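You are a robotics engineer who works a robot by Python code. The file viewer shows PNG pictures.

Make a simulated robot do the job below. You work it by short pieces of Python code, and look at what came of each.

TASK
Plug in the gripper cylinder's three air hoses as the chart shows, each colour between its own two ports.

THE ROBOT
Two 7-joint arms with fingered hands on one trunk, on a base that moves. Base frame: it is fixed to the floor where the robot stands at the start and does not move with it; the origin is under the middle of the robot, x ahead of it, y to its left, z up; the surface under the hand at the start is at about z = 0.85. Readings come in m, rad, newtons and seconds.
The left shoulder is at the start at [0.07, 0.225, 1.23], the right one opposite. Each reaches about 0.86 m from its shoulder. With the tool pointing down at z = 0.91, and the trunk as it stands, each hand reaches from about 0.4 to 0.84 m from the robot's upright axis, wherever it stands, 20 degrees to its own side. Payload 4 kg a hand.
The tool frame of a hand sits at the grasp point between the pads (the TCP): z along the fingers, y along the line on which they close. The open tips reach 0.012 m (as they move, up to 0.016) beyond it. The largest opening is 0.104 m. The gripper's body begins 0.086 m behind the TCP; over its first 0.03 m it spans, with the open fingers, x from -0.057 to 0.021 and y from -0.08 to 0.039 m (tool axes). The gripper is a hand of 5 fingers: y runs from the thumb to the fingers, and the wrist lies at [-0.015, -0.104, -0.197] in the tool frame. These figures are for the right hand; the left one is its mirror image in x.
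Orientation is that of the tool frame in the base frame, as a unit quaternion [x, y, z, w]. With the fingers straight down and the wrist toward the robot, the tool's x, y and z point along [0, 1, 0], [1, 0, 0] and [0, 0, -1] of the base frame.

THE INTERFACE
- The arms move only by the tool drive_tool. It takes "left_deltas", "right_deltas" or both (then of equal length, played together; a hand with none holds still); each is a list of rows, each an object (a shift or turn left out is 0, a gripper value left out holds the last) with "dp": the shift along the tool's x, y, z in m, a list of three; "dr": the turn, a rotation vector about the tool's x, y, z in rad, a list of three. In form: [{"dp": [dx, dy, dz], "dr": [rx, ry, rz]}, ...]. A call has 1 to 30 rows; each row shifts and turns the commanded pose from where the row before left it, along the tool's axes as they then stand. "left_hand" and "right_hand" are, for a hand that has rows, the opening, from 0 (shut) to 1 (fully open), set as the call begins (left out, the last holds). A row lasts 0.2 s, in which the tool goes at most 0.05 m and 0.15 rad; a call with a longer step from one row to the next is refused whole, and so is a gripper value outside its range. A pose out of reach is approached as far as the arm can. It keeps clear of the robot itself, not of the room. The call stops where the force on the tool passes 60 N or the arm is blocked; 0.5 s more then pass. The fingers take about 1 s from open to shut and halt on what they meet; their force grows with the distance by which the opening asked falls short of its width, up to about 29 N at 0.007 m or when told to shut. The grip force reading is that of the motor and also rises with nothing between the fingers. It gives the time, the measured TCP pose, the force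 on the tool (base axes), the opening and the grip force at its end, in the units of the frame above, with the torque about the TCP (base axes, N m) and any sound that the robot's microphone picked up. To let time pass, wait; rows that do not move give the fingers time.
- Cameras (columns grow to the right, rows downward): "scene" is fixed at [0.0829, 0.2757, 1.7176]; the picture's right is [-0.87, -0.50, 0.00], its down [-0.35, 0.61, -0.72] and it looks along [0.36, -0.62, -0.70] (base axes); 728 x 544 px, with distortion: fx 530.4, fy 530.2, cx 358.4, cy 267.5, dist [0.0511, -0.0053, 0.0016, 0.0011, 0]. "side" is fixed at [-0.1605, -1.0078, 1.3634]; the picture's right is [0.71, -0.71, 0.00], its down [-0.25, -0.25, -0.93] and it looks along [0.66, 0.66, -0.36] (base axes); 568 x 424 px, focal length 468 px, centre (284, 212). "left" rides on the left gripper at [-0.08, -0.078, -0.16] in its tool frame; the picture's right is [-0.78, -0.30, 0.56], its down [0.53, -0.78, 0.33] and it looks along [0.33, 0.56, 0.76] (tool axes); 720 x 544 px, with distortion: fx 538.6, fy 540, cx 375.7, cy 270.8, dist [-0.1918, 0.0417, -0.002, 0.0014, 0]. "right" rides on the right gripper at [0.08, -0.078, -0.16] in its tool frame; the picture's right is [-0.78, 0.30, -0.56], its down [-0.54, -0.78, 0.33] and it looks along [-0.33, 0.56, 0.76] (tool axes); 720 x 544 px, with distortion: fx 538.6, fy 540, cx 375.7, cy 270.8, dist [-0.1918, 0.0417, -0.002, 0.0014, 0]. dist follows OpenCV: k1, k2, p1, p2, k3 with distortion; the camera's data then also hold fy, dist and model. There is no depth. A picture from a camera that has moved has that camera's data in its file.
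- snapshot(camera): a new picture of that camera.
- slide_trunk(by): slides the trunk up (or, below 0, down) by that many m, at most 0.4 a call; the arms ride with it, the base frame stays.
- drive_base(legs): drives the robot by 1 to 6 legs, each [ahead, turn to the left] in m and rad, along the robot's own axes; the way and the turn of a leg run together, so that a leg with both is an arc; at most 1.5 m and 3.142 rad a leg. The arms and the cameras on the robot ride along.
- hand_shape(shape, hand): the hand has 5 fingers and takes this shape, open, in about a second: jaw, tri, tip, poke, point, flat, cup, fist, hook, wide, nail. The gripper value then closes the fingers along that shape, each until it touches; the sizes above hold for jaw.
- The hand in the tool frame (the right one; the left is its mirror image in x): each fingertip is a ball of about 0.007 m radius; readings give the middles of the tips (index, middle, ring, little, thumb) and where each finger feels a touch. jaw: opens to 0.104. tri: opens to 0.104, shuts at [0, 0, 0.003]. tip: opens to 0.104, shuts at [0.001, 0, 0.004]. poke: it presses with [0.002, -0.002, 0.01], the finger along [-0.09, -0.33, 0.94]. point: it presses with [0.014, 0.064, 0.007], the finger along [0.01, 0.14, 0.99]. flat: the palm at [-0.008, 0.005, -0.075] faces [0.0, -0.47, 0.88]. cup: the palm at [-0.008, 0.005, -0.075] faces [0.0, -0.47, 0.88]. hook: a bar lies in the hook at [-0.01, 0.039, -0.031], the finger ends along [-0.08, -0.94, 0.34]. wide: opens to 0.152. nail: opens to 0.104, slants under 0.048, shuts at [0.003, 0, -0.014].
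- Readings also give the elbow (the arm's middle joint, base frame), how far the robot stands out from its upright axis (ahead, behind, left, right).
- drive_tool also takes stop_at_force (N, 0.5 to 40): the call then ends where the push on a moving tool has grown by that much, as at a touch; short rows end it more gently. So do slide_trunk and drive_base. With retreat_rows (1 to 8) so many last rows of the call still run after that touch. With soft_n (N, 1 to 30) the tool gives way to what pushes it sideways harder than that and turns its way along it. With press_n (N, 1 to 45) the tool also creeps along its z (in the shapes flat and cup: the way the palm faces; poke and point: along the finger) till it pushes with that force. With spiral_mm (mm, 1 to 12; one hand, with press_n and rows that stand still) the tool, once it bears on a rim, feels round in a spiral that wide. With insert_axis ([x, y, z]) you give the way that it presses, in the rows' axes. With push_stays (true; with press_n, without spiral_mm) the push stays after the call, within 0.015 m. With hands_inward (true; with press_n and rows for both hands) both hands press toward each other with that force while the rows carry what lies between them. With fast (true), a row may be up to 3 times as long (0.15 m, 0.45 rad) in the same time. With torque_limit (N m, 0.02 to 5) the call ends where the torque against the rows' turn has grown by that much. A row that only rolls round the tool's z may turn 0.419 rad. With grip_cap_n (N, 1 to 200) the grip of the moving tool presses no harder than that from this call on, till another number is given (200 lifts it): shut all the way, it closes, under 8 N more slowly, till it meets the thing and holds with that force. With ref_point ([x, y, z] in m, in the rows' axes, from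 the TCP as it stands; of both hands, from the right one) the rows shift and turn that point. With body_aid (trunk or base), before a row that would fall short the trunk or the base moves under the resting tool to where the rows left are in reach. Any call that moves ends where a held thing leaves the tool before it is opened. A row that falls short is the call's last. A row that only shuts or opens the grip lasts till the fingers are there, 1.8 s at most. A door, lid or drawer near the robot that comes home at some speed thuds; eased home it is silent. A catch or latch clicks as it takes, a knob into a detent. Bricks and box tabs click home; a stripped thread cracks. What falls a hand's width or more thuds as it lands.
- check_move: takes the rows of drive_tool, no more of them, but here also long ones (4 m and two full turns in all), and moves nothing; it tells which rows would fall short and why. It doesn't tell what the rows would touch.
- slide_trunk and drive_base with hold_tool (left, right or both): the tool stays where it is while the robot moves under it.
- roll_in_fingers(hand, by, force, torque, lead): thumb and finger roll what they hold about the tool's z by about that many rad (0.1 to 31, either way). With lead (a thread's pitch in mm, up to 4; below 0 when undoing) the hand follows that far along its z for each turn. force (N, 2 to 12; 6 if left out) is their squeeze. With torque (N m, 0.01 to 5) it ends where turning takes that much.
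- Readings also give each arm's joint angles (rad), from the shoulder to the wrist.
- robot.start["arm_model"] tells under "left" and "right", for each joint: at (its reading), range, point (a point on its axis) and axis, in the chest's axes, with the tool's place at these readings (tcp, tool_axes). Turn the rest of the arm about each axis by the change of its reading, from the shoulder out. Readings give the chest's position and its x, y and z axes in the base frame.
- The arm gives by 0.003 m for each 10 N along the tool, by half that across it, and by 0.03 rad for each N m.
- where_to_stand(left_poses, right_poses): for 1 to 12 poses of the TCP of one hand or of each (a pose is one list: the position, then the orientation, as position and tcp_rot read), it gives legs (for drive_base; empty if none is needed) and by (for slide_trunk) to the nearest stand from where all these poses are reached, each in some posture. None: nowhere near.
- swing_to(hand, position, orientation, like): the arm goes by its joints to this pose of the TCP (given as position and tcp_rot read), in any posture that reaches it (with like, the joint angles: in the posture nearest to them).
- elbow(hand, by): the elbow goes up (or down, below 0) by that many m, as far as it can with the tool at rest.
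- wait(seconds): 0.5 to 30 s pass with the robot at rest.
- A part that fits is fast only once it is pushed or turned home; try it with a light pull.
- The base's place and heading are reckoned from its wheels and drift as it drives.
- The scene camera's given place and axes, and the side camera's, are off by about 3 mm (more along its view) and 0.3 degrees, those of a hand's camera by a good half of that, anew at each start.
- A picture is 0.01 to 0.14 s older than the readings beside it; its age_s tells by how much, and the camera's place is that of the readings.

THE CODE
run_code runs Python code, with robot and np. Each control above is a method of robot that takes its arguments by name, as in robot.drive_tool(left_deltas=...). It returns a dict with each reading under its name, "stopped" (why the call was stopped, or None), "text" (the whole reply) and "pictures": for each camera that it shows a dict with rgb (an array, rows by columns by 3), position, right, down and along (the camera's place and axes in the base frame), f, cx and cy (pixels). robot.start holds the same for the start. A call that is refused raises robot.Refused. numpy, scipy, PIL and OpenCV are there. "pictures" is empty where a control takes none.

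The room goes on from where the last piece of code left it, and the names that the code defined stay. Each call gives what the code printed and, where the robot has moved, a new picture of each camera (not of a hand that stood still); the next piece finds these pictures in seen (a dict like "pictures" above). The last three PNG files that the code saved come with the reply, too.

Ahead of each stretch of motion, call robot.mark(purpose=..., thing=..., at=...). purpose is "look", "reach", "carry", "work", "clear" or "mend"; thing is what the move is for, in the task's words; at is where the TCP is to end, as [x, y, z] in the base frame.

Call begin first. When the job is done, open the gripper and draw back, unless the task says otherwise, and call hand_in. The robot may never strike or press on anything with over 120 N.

Request:
begin()

```text
The code runs in /workdir/runs/start0.
t: 0.0
left_position: [0.6118, -0.0002, 1.1675]
left_tcp_rot: [0.707, 0.707, -0.001, 0.001]
left_contact_force: [0.1, 0.5, 0.3]
left_torque: [-0.05, 0.01, 0.04]
left_opening: 0.1034
left_gripper_force: 0.1
left_shape: jaw
left_fingertips: [[-0.0058, 0.0577, 0.0028], [0.0111, 0.0596, 0.0042], [0.0278, 0.0601, -0.0001], [0.0429, 0.0572, -0.0189], [0.0002, -0.0592, 0.0022]]
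left_joint angles: [1.309, 0.023, -0.735, 1.466, 0.473, -1.939, 0.792]
left_elbow: [0.3938, 0.2196, 1.158]
right_position: [0.3832, -0.4756, 1.2445]
right_tcp_rot: [0.707, 0.707, 0.0, 0.0]
right_contact_force: [-0.2, 0.5, 0.0]
right_torque: [0.0, 0.01, 0.0]
right_opening: 0.104
right_gripper_force: 0.1
right_shape: jaw
right_fingertips: [[0.0059, 0.0581, 0.0033], [-0.0108, 0.0588, 0.0031], [-0.0278, 0.0592, -0.0011], [-0.0436, 0.0566, -0.0195], [0.0001, -0.0594, 0.0023]]
right_joint angles: [0.093, 1.45, 0.773, 1.929, 1.55, -1.808, 0.281]
right_elbow: [0.0871, -0.5517, 1.2055]
trunk travel left (down, up): [-0.725, 0.215]
robot x, y, heading: [0.0028, 0.0002, 0.001]
stands out: [0.687, 0.27, 0.308, 0.617]
chest position: [0.0019, -0.0005, 1.2297]
chest axes: [[1.0, 0.0, -0.0002], [0.0, 1.0, 0.0002], [0.0002, -0.0002, 1.0]]
at 0 s; pictures: scene, right, left, side
```

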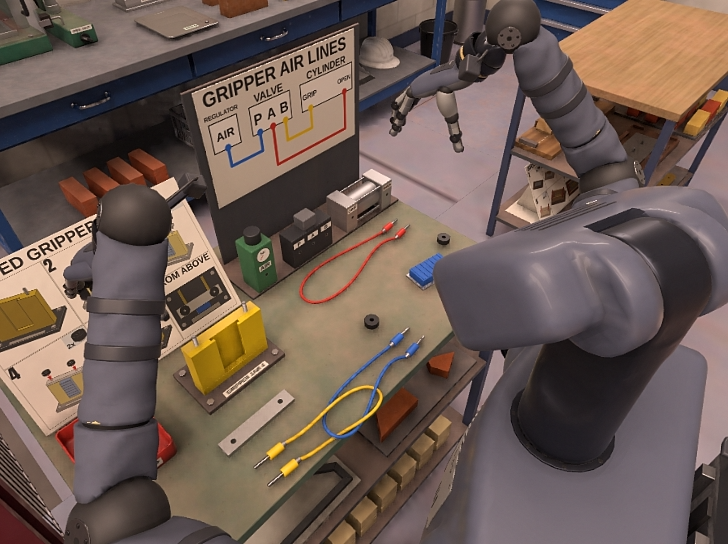

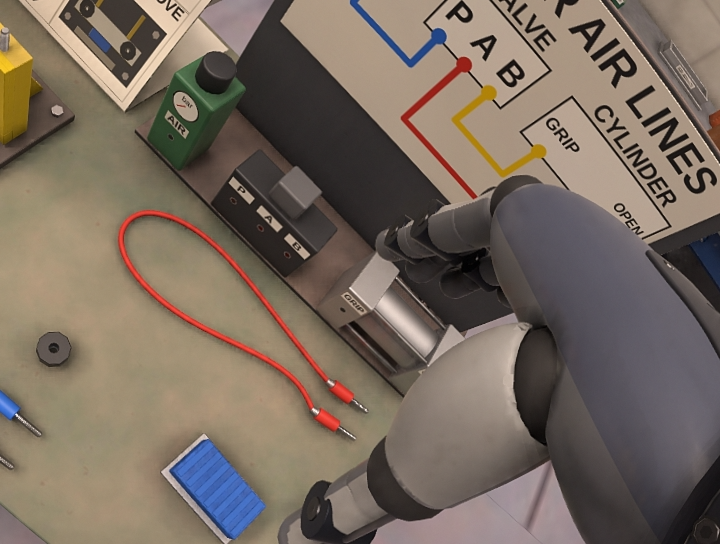

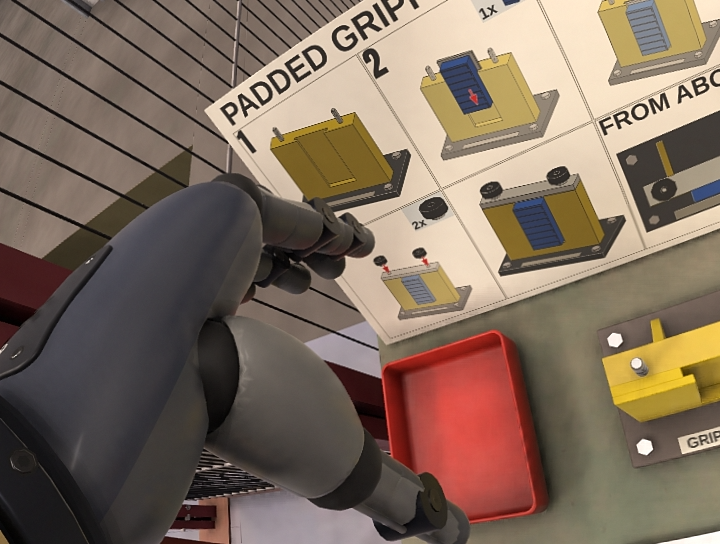

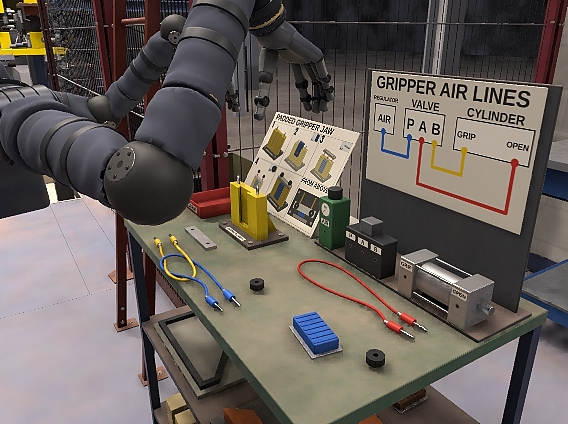

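```python
import numpy as np, cv2
from PIL import Image
S=robot.start
print(S.keys())
for k,p in S['pictures'].items():
    print(k,{a:(b if a!='rgb' else b.shape) for a,b in p.items()})
print(S['arm_model'])
def crop(p,x0,y0,x1,y1,s,name):
    im=p['rgb'][y0:y1,x0:x1]
    im=cv2.resize(im,None,fx=s,fy=s,interpolation=cv2.INTER_CUBIC)
    Image.fromarray(im).save(name)
P0=S['pictures']
crop(P0['scene'],220,150,460,320,5,'a.png')
crop(P0['side'],300,170,520,370,5,'b.png')
crop(P0['right'],100,40,480,460,3,'c.png')
```

```text
dict_keys(['stopped', 'text', 't', 'left_position', 'left_tcp_rot', 'left_contact_force', 'left_torque', 'left_opening', 'left_gripper_force', 'left_shape', 'left_fingertips', 'left_joint angles', 'left_elbow', 'right_position', 'right_tcp_rot', 'right_contact_force', 'right_torque', 'right_opening', 'right_gripper_force', 'right_shape', 'right_fingertips', 'right_joint angles', 'right_elbow', 'trunk travel left (down, up)', 'robot x, y, heading', 'stands out', 'chest position', 'chest axes', 'pictures', 'arm_model'])
scene {'position': array([0.0829, 0.2757, 1.7176]), 'right': array([-0.8672, -0.498 ,  0.    ]), 'down': array([-0.3479,  0.6058, -0.7155]), 'along': array([ 0.3563, -0.6204, -0.6986]), 'f': 530.4, 'cx': 358.4, 'cy': 267.5, 'fy': 530.2, 'dist': array([ 0.0511, -0.0053,  0.0016,  0.0011,  0.    ]), 'model': 'radial', 'age_s': 0.048, 'rgb': (544, 728, 3)}
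right {'position': array([ 0.3077, -0.3972,  1.4017]), 'right': array([ 0.2971, -0.776 ,  0.5565]), 'down': array([-0.7765, -0.5355, -0.3321]), 'along': array([ 0.5557, -0.3334, -0.7616]), 'f': 538.6, 'cx': 375.7, 'cy': 270.8, 'fy': 540.0, 'dist': array([-0.1918,  0.0417, -0.002 ,  0.0014,  0.    ]), 'model': 'radial', 'age_s': 0.04, 'rgb': (544, 720, 3)}
left {'position': array([ 0.5343, -0.0801,  1.3271]), 'right': array([-0.2963, -0.7758, -0.5571]), 'down': array([-0.7766,  0.5352, -0.3323]), 'along': array([ 0.5559,  0.3342, -0.761 ]), 'f': 538.6, 'cx': 375.7, 'cy': 270.8, 'fy': 540.0, 'dist': array([-0.1918,  0.0417, -0.002 ,  0.0014,  0.    ]), 'model': 'radial', 'age_s': 0.024, 'rgb': (544, 720, 3)}
side {'position': array([-0.1605, -1.0078,  1.3634]), 'right': array([ 0.7076, -0.7066,  0.    ]), 'down': array([-0.2518, -0.2522, -0.9344]), 'along': array([ 0.6602,  0.6612, -0.3563]), 'f': 468.4, 'cx': 284.0, 'cy': 212.0, 'age_s': 0.048, 'rgb': (424, 568, 3)}
{'left': {'at': [1.309, 0.02199, -0.73409, 1.46555, 0.47333, -1.93941, 0.79168], 'range': [[-1.15192, 2.96706], [-0.40143, 2.56563], [-2.56563, 2.56563], [0.03491, 2.51327], [-2.86234, 2.86234], [-2.00713, 2.00713], [-3.00197, 3.00197]], 'point': [[0.0698, 0.1553, 0.0], [0.0698, 0.2253, 0.0], [0.1654, 0.2274, -0.0256], [0.3926, 0.2191, -0.0711], [0.4418, 0.1552, -0.01], [0.5064, 0.0153, 0.1338], [0.5395, 0.0153, 0.0899]], 'axis': [[0.0, -1.0, 0.0002], [0.2587, 0.0002, 0.966], [-0.9657, -0.022, 0.2587], [-0.1575, -0.7424, -0.6512], [-0.3067, 0.6636, -0.6824], [-0.5681, -0.7028, -0.4281], [-0.6019, 0.0001, 0.7986]], 'slides': [False, False, False, False, False, False, False], 'tcp': [0.6109, 0.0002, -0.0634], 'tool_axes': [[-0.0002, 1.0, -0.0002], [1.0, 0.0002, 0.0001], [0.0001, -0.0002, -1.0]]}, 'right': {'at':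 [0.09233, 1.45089, 0.77266, 1.92841, 1.54968, -1.80799, 0.2803], 'range': [[-1.15192, 2.96706], [-0.40143, 2.56563], [-2.56563, 2.56563], [0.03491, 2.51327], [-2.86234, 2.86234], [-2.00713, 2.00713], [-3.00197, 3.00197]], 'point': [[0.0698, -0.1547, 0.0001], [0.0698, -0.2247, 0.0001], [0.0709, -0.323, -0.0117], [0.0864, -0.554, -0.024], [0.1511, -0.5465, 0.0534], [0.2784, -0.4897, 0.2115], [0.3116, -0.4897, 0.1676]], 'axis': [[0.0, -1.0, 0.0002], [-0.9957, 0.0, -0.0923], [0.0111, -0.9928, -0.119], [-0.7607, -0.0856, 0.6435], [0.6041, 0.2694, 0.75], [0.2214, -0.9608, 0.1667], [0.6021, 0.0002, -0.7984]], 'slides': [False, False, False, False, False, False, False], 'tcp': [0.3829, -0.4747, 0.0143], 'tool_axes': [[-0.0006, 1.0, -0.0002], [1.0, 0.0006, 0.0003], [0.0003, -0.0002, -1.0]]}}
at 0 s; pictures: a.png, b.png, c.png
```

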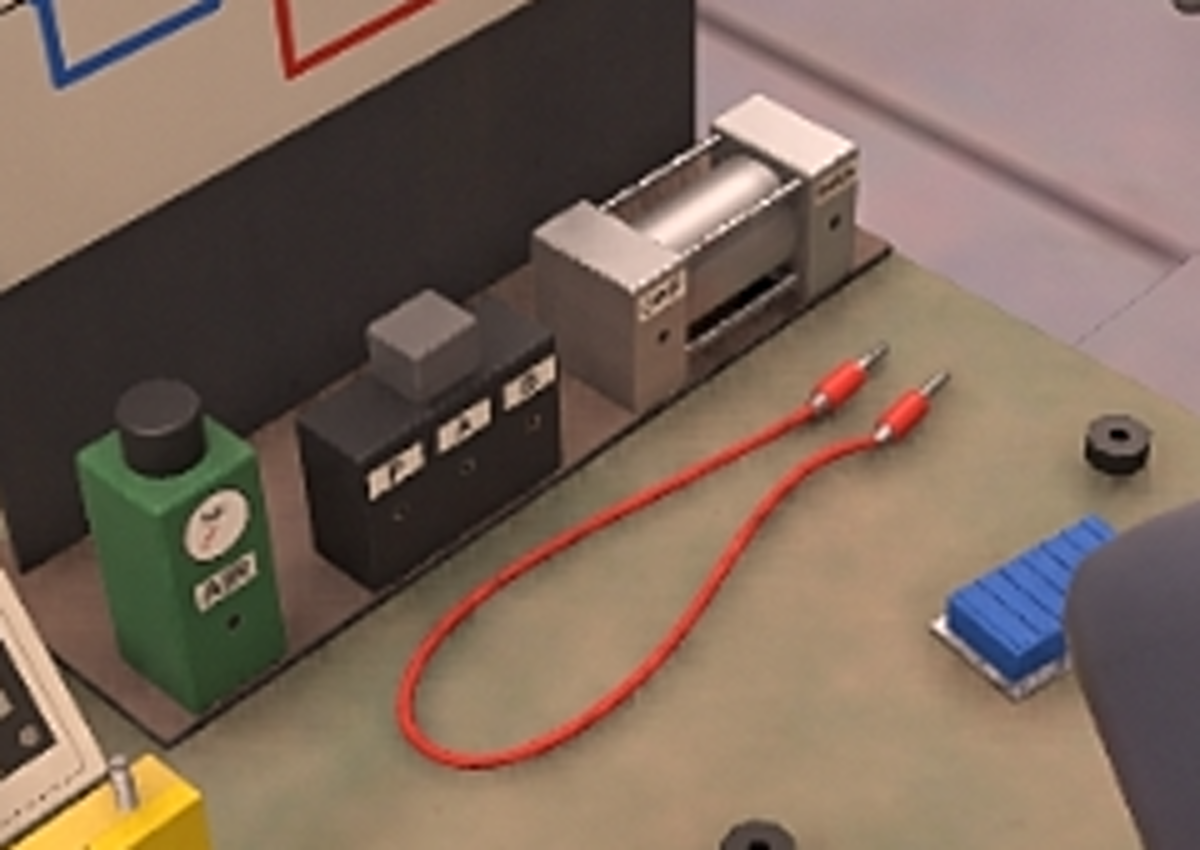

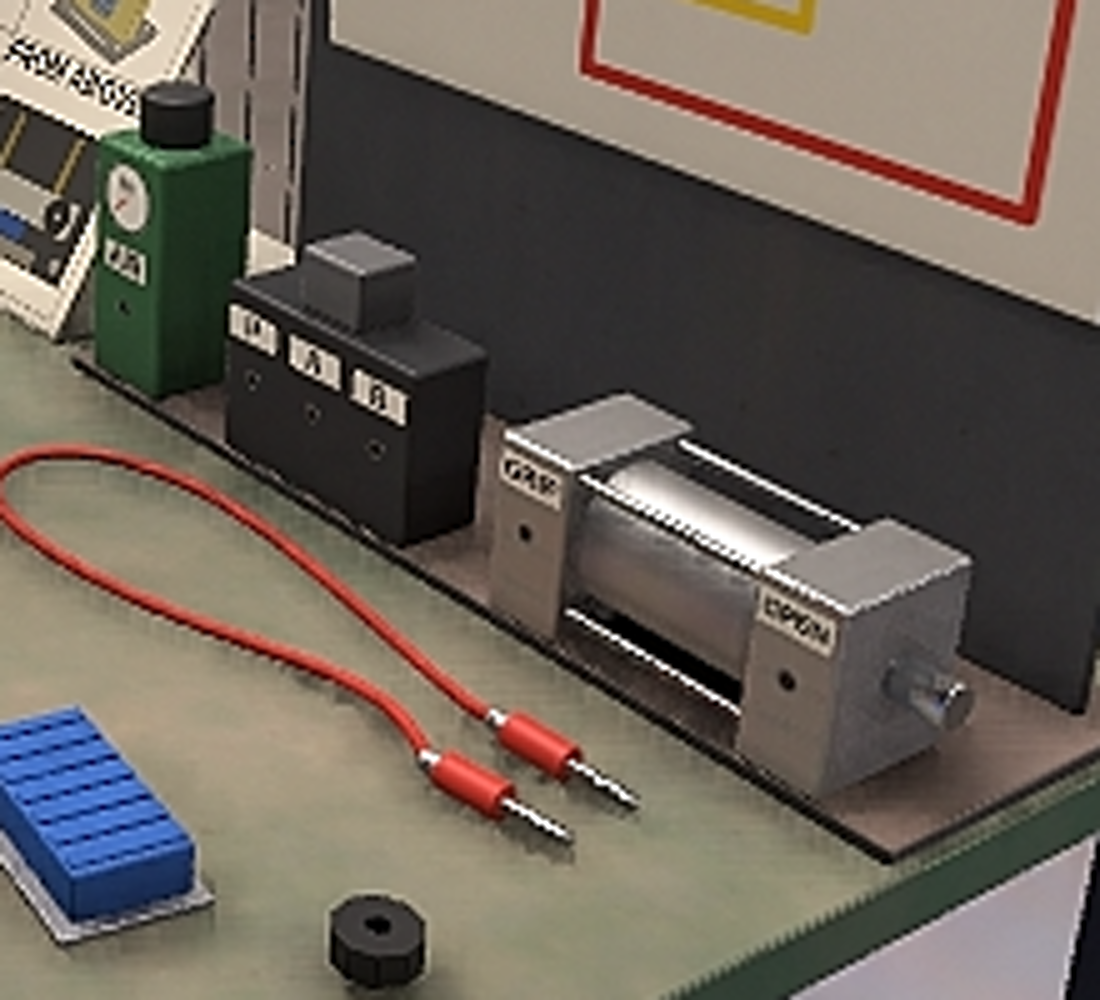

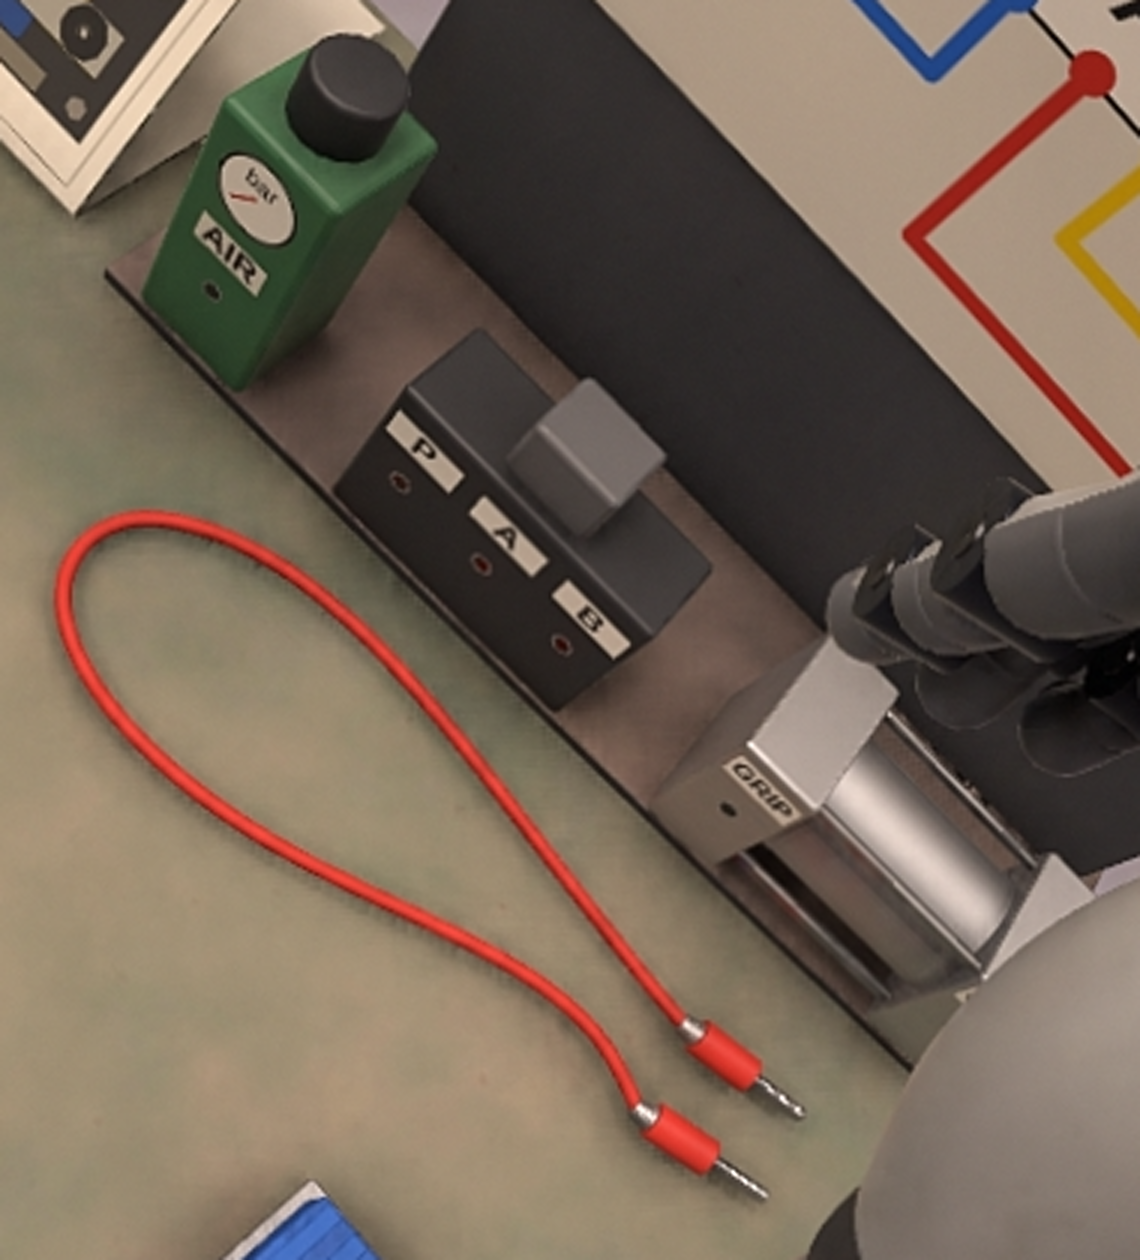

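```python
crop(P0['scene'],230,300,450,500,5,'a.png')
crop(P0['side'],130,200,290,330,7,'b.png')
crop(P0['scene'],180,20,380,220,5,'c.png')
```

```text
at 0 s; pictures: a.png, b.png, c.png
```

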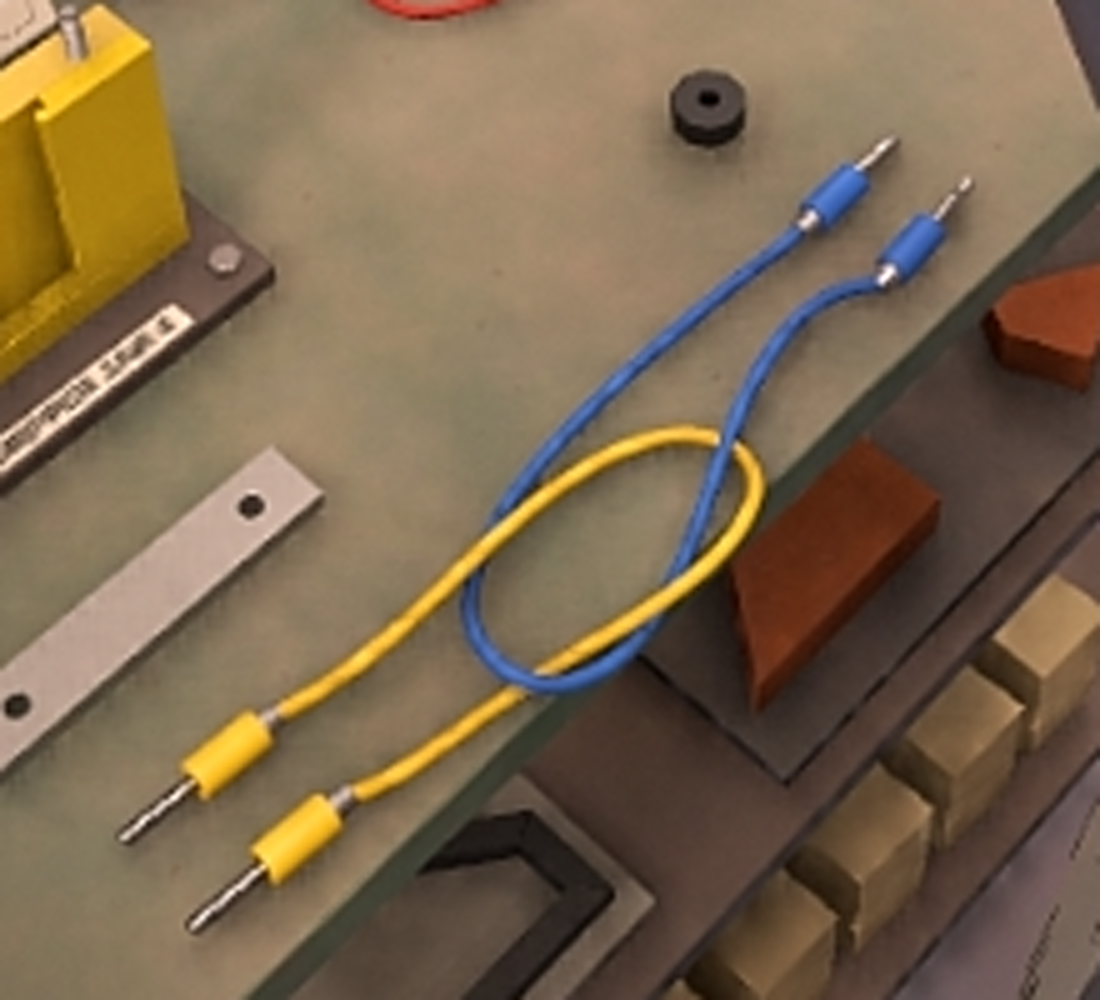

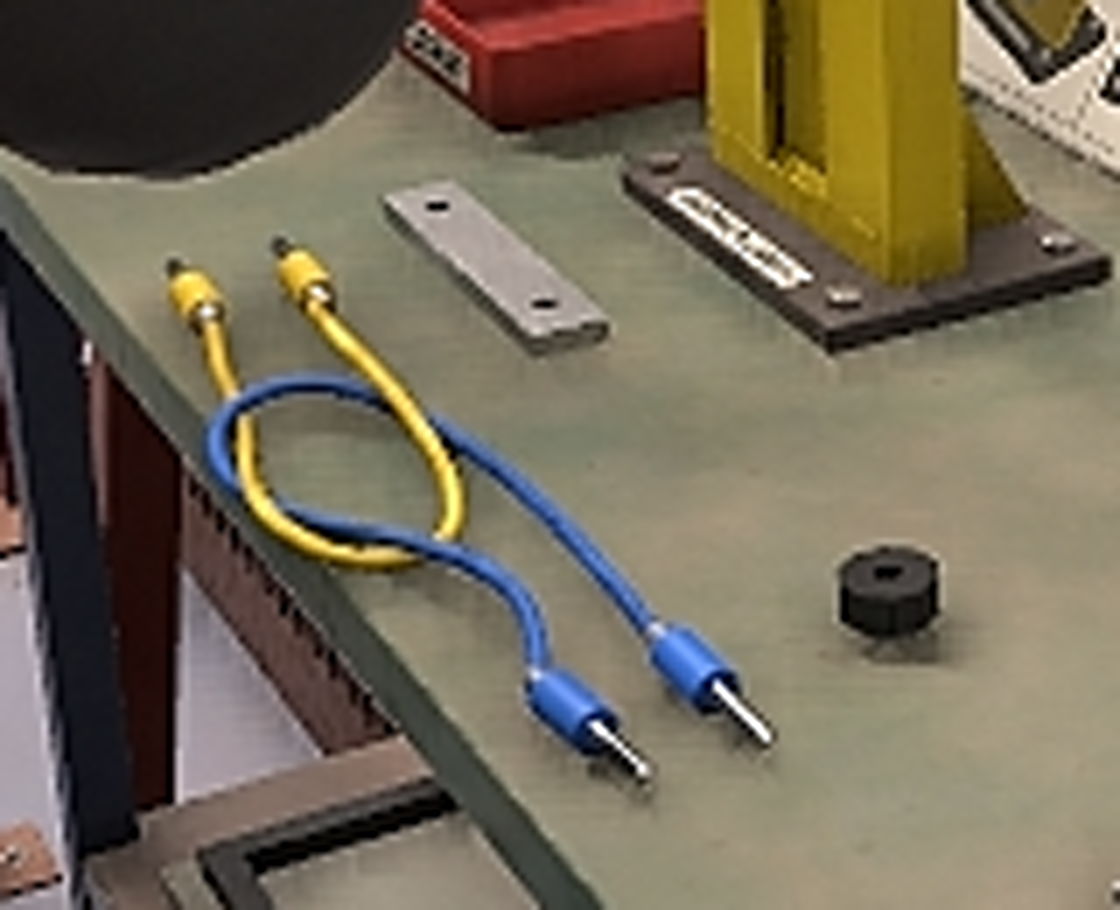

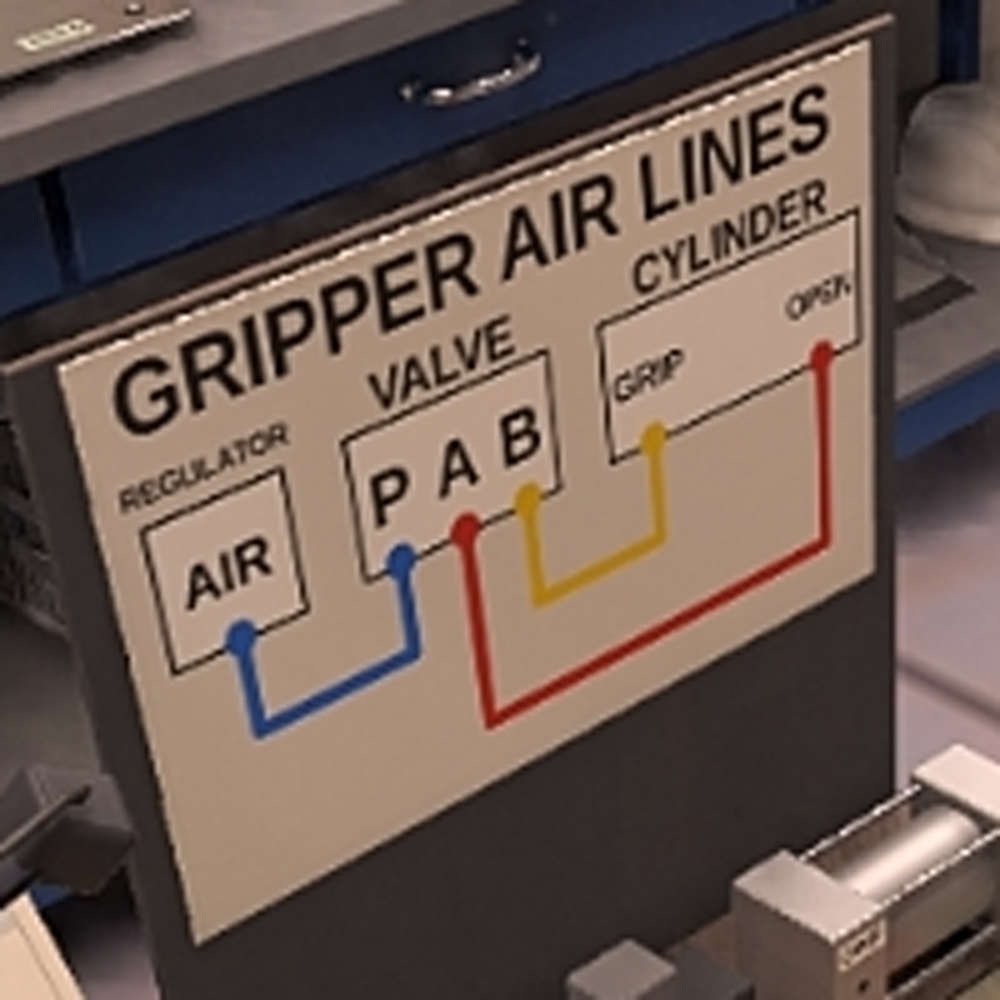

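```python
from scipy.spatial.transform import Rotation as Rot
from scipy.optimize import least_squares
np.set_printoptions(precision=4,suppress=True,linewidth=160)
def Kd(p):
    K=np.array([[p['f'],0,p['cx']],[0,p.get('fy',p['f']),p['cy']],[0,0,1.]])
    return K,np.array(p.get('dist',np.zeros(5)),float)
def Rc(p):
    R=np.array([p['right'],p['down'],p['along']],float)
    u,s,vt=np.linalg.svd(R); return u@vt
def ray(p,uv):
    K,d=Kd(p)
    n=cv2.undistortPointsIter(np.array([[uv]],float),K,d,None,None,(3,100,1e-10))[0,0]
    v=Rc(p).T@np.array([n[0],n[1],1]); return np.array(p['position'],float),v/np.linalg.norm(v)
def proj(p,X):
    K,d=Kd(p); X=np.atleast_2d(np.array(X,float))
    Xc=(X-p['position'])@Rc(p).T
    return cv2.projectPoints(Xc,np.zeros(3),np.zeros(3),K,d)[0][:,0].squeeze()
def onz(p,uv,z):
    o,v=ray(p,uv); return o+v*(z-o[2])/v[2]
def tri(obs):
    A=np.zeros((3,3));b=np.zeros(3)
    for p,uv in obs:
        o,v=ray(p,uv);M=np.eye(3)-np.outer(v,v);A+=M;b+=M@o
    X=np.linalg.solve(A,b)
    return X,[np.round(proj(p,X)-uv,1) for p,uv in obs]
def un(x0,y0,s): return lambda u,v:(x0+(u+.5)/s-.5,y0+(v+.5)/s-.5)
sc=un(220,150,5);sd=un(300,170,5);rt=un(100,40,3)
sc2=un(230,300,5);sd2=un(130,200,7)
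OB={
'AIR':[sc(234,622),sd(124,306),rt(212,291)],
'P':[sc(402,513),sd(252,379),rt(400,482)],
'A':[sc(467,466),sd(313,412),rt(482,564)],
'B':[sc(534,421),sd(376,448),rt(561,644)],
'GRIP':[sc(663,336),sd(525,533),rt(728,809)],
'OPEN':[sc(836,221),sd(788,681),None],
'R1tip':[sc(886,346),sd(638,805),rt(805,1115)],
'R2tip':[sc(947,374),sd(573,840),rt(768,1197)],
'R1back':[sc(816,405),sd(490,716),rt(686,1023)],
'R2back':[sc(878,437),sd(424,758),rt(639,1108)],
'nut2':[sc(1119,435),sd(378,924),None],
'pl0':[sc(168,745),sd(74,362),rt(105,272)],
'pl1':[sc(890,247),sd(889,857),None],
'B1tip':[sc2(897,141),sd2(771,745),(41,435)],
'B2tip':[sc2(969,181),sd2(648,779),(12,467)],
'B1back':[sc2(803,226),sd2(652,627),None],
'B2back':[sc2(882,281),sd2(535,671),None],
'Y1tip':[sc2(121,839),sd2(279,243),None],
'Y2tip':[sc2(189,930),sd2(173,263),None],
'Y1back':[sc2(277,712),sd2(320,299),None],
'Y2back':[sc2(352,793),sd2(209,317),None],
'nut1':[sc2(709,98),sd2(888,572),(54,348)],
}
for k,o in OB.items():
    print(k,*tri([(P0[c],uv) for c,uv in zip(['scene','side','right'],o) if uv is not None]))
```

```text
AIR [ 0.6586 -0.3304  0.9083] [array([ 0.6, -1.1]), array([0.7, 0.8]), array([-3.3, -2.2])]
P [ 0.6366 -0.4246  0.9074] [array([ 0.2, -1.2]), array([0.3, 0.7]), array([-2.5, -1.1])]
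A [ 0.6277 -0.4652  0.9078] [array([ 0.4, -0.9]), array([0.2, 0.7]), array([-1.9, -1.4])]
B [ 0.6174 -0.5055  0.9085] [array([ 0.2, -0.6]), array([0.1, 0.4]), array([-1.2, -0.7])]
GRIP [ 0.5975 -0.5906  0.908 ] [array([ 0.1, -0.6]), array([-0. ,  0.4]), array([-1.1, -0.5])]
OPEN [ 0.5687 -0.7147  0.9073] [array([-0.2, -0.5]), array([-0.5,  0.5])]
R1tip [ 0.5238 -0.6869  0.8637] [array([-0.3, -0.6]), array([0. , 0.3]), array([-1.1,  0.5])]
R2tip [ 0.4868 -0.6821  0.8646] [array([-0.2, -0.8]), array([-0.1,  0.5]), array([-1.4,  0.1])]
R1back [ 0.5297 -0.6223  0.8692] [array([-0.2, -0.5]), array([0.5, 0. ]), array([-1.8,  0.7])]
R2back [ 0.4926 -0.6182  0.8666] [array([ 0. , -0.3]), array([ 0.7, -0.2]), array([-1.6,  0.3])]
nut2 [ 0.3883 -0.6674  0.8756] [array([-0.1, -0.2]), array([-0.2,  0.2])]
pl0 [ 0.6703 -0.289   0.8616] [array([ 0.5, -0.8]), array([0.8, 0.5]), array([-2.9, -1.5])]
pl1 [ 0.5594 -0.7628  0.8622] [array([-0.1, -0.3]), array([-0.3,  0.3])]
B1tip [ 0.3418 -0.3846  0.8605] [array([-0.2, -0.9]), array([1.2, 0.5]), array([-4.3,  0.9])]
B2tip [ 0.3054 -0.377   0.8634] [array([-0. , -0.3]), array([1.6, 0.1]), array([-4. ,  1.3])]
B1back [ 0.3503 -0.3178  0.8693] [array([0.3, 0.4]), array([ 0.4, -0.3])]
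B2back [ 0.3123 -0.3111  0.8673] [array([0.2, 0.2]), array([ 0.2, -0.1])]
Y1tip [0.4313 0.014  0.8655] [array([0.4, 0.6]), array([ 0.4, -0.2])]
Y2tip [0.3937 0.0268 0.865 ] [array([0.4, 0.6]), array([ 0.4, -0.2])]
Y1back [ 0.4112 -0.0462  0.8684] [array([0.5, 0.7]), array([ 0.5, -0.3])]
Y2back [ 0.3724 -0.0348  0.87  ] [array([0.4, 0.6]), array([ 0.4, -0.3])]
nut1 [ 0.4136 -0.3548  0.8757] [array([ 0.2, -0.8]), array([1.3, 0.4]), array([-4.5, -0. ])]
at 0 s; pictures: none, as the robot has not moved
```

```python
def topview(p,x0,x1,y0,y1,z,res,name=None,grid=0.05):
    xs=np.arange(x1,x0,-res);ys=np.arange(y1,y0,-res)
    X,Y=np.meshgrid(xs,ys,indexing='ij')
    pts=np.stack([X,Y,np.full_like(X,z)],-1).reshape(-1,3)
    K,d=Kd(p);Xc=(pts-p['position'])@Rc(p).T
    x=Xc[:,0]/Xc[:,2];y=Xc[:,1]/Xc[:,2];r2=x*x+y*y
    f=1+d[0]*r2+d[1]*r2*r2
    u=K[0,0]*(x*f+2*d[2]*x*y+d[3]*(r2+2*x*x))+K[0,2];v=K[1,1]*(y*f+d[2]*(r2+2*y*y)+2*d[3]*x*y)+K[1,2]
    u[(Xc[:,2]<0)|(r2>1.3)]=-10
    im=cv2.remap(p['rgb'],u.reshape(X.shape).astype('f4'),v.reshape(X.shape).astype('f4'),cv2.INTER_CUBIC)
    if grid:
        for g in np.arange(np.ceil(x0/grid)*grid,x1,grid):
            r=int(round((x1-g)/res));ov=im.copy();cv2.line(ov,(0,r),(im.shape[1],r),(255,255,255),1);im=cv2.addWeighted(im,.75,ov,.25,0);cv2.putText(im,'%.2f'%g,(0,r-2),0,.4,(255,255,255))
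        for g in np.arange(np.ceil(y0/grid)*grid,y1,grid):
            c=int(round((y1-g)/res));ov=im.copy();cv2.line(ov,(c,0),(c,im.shape[0]),(255,255,255),1);im=cv2.addWeighted(im,.75,ov,.25,0);cv2.putText(im,'%.2f'%g,(c+2,12),0,.4,(255,255,255))
    if name: Image.fromarray(im).save(name)
    return im
topview(P0['scene'],0.2,0.85,-0.85,0.2,0.864,0.0007,'a.png')
crop(P0['scene'],310,370,400,450,12,'b.png')
crop(P0['side'],150,240,215,295,16,'c.png')
ch=un(180,20,5)
for k,o in {'board bl':[sc(22,573),None,rt(410,200)],'chart tr':[ch(866,42),(547,88),None],'chart br':[ch(874,572),(520,233),None],'chart bl':[ch(197,943),sd(331,42),None],'chart tl':[ch(60,367),(372,70),None],
  'reg top':[sc(158,404),sd(178,96),rt(356,80)],'reg fr':[sc(254,455),sd(160,163),rt(332,210)],'valve fl':[sc(352,470),sd(232,284),rt(408,388)],'valve fr':[sc(554,335),sd(413,378),rt(650,640)],'cyl fl':[sc(637,288),sd(504,434),rt(750,744)]}.items():
    print(k,*tri([(P0[c],uv) for c,uv in zip(['scene','side','right'],o) if uv is not None]))
```

```text
board bl [ 0.8272 -0.367   0.8218] [array([0.3, 0.3]), array([ 0.5, -0.6])]
chart tr [ 0.6901 -0.7566  1.2793] [array([-0. , -0.9]), array([-0.6,  1. ])]
chart br [ 0.6891 -0.758   1.0236] [array([-0.3, -1.3]), array([-1.2,  1.5])]
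chart bl [ 0.7839 -0.3521  1.0224] [array([-0.2, -0.6]), array([-0.3,  0.4])]
chart tl [ 0.7823 -0.3505  1.2816] [array([-0.3, -1.7]), array([-0.6,  1.1])]
reg top [ 0.6854 -0.3373  1.0125] [array([ 1.1, -0.2]), array([0.7, 0.7]), array([-1.8, -3.5])]
reg fr [ 0.6533 -0.3537  0.9896] [array([ 0.7, -1.4]), array([0.7, 1.1]), array([-3.8, -2.8])]
valve fl [ 0.645  -0.4055  0.9456] [array([ 0.7, -1.6]), array([0.7, 1.1]), array([-4.2, -2.5])]
valve fr [ 0.6145 -0.5233  0.9484] [array([ 0.6, -0.6]), array([0.3, 0.5]), array([-1.5, -1.7])]
cyl fl [ 0.6022 -0.5746  0.9455] [array([ 0. , -0.4]), array([0.2, 0.1]), array([-1.,  0.])]
at 0 s; pictures: a.png, b.png, c.png
```

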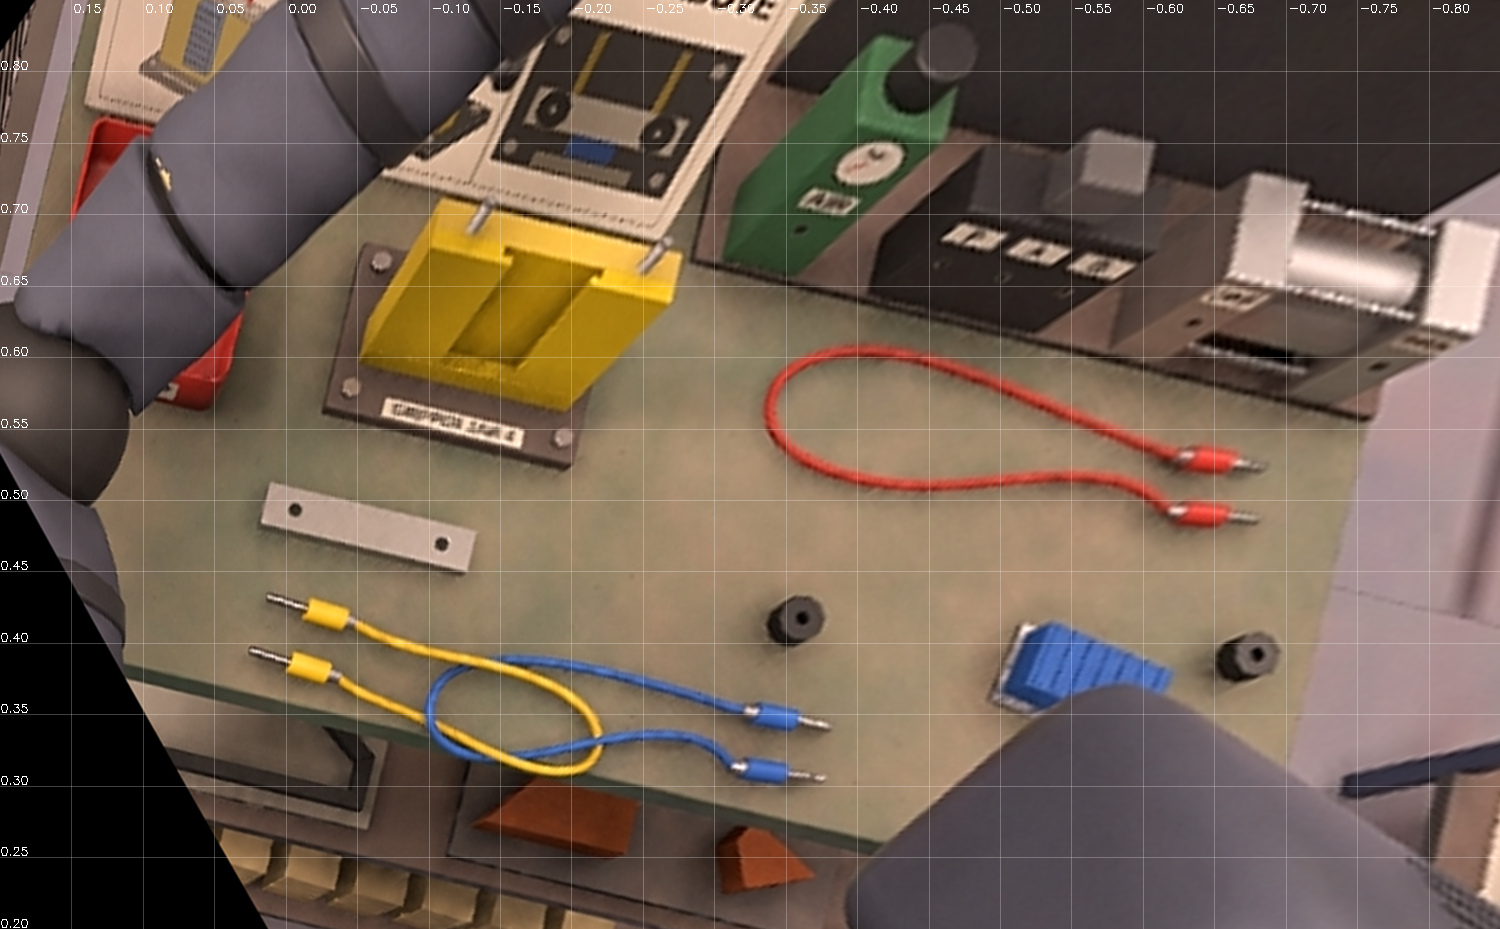

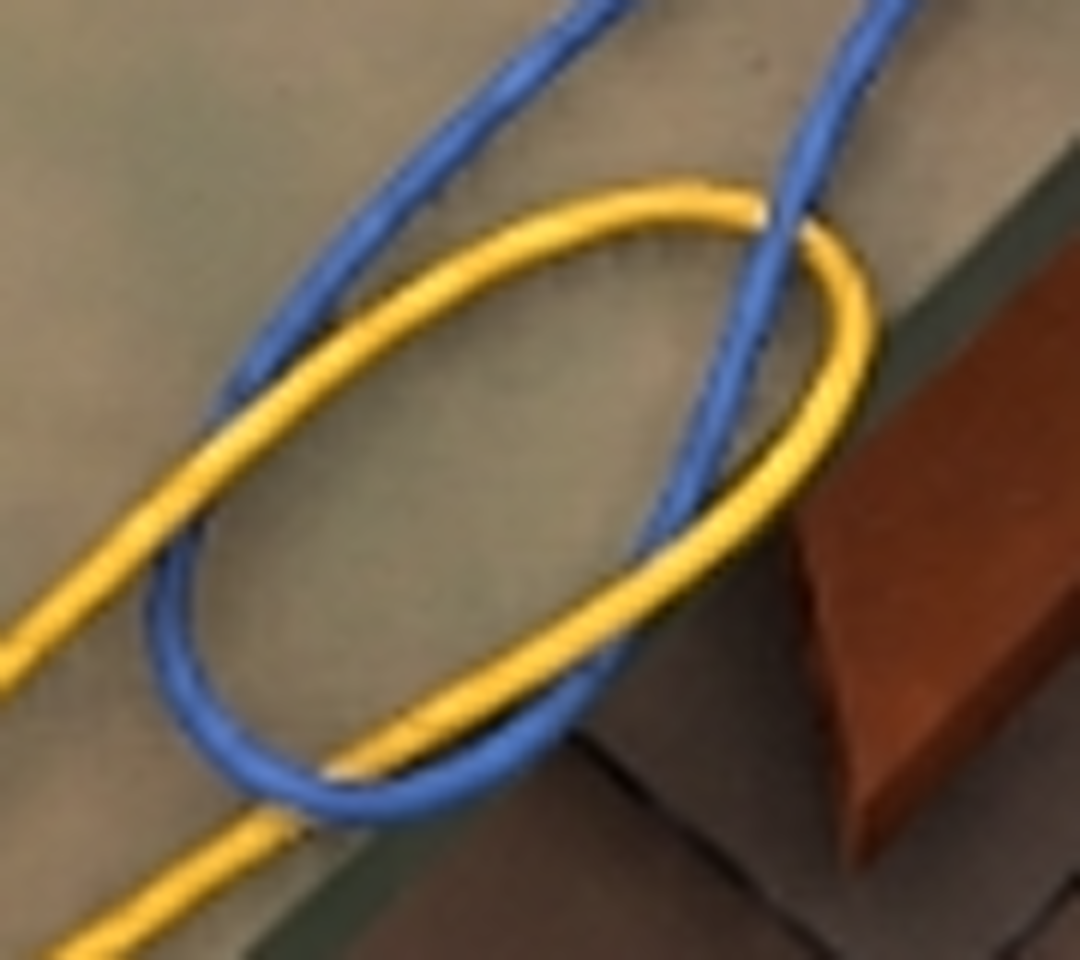

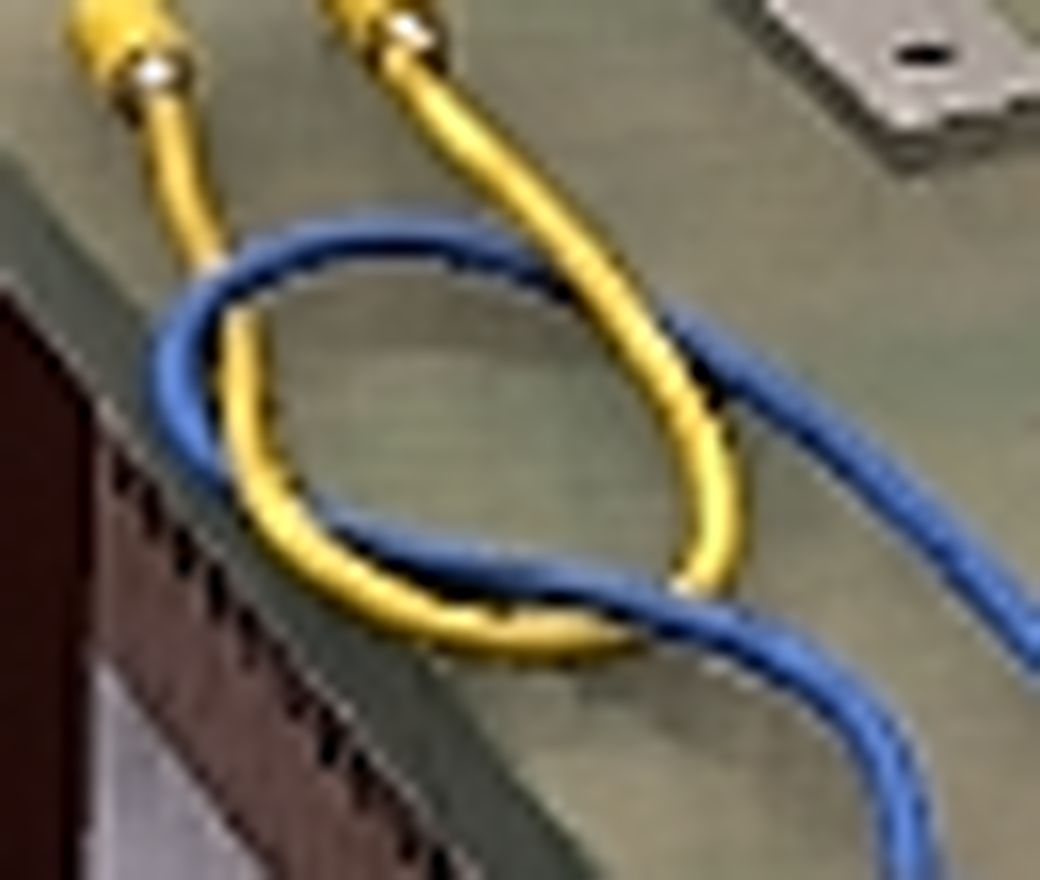

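```python
for z in [0.3,0.35,0.4,0.45,0.5]: print(z,onz(P0['scene'],(562,425),z))
topview(P0['scene'],-0.6,0.9,-1.6,0.4,0.38,0.002,'a.png',0.1)
topview(P0['scene'],-0.9,0.9,-2.2,0.2,0.0,0.002,'b.png',0.1)
crop(P0['scene'],400,0,728,544,2,'c.png')
```

```text
0.3 [-0.0324 -0.7102  0.3   ]
0.35 [-0.0284 -0.6755  0.35  ]
0.4 [-0.0243 -0.6407  0.4   ]
0.45 [-0.0202 -0.6059  0.45  ]
0.5 [-0.0162 -0.5711  0.5   ]
at 0 s; pictures: a.png, b.png, c.png
```

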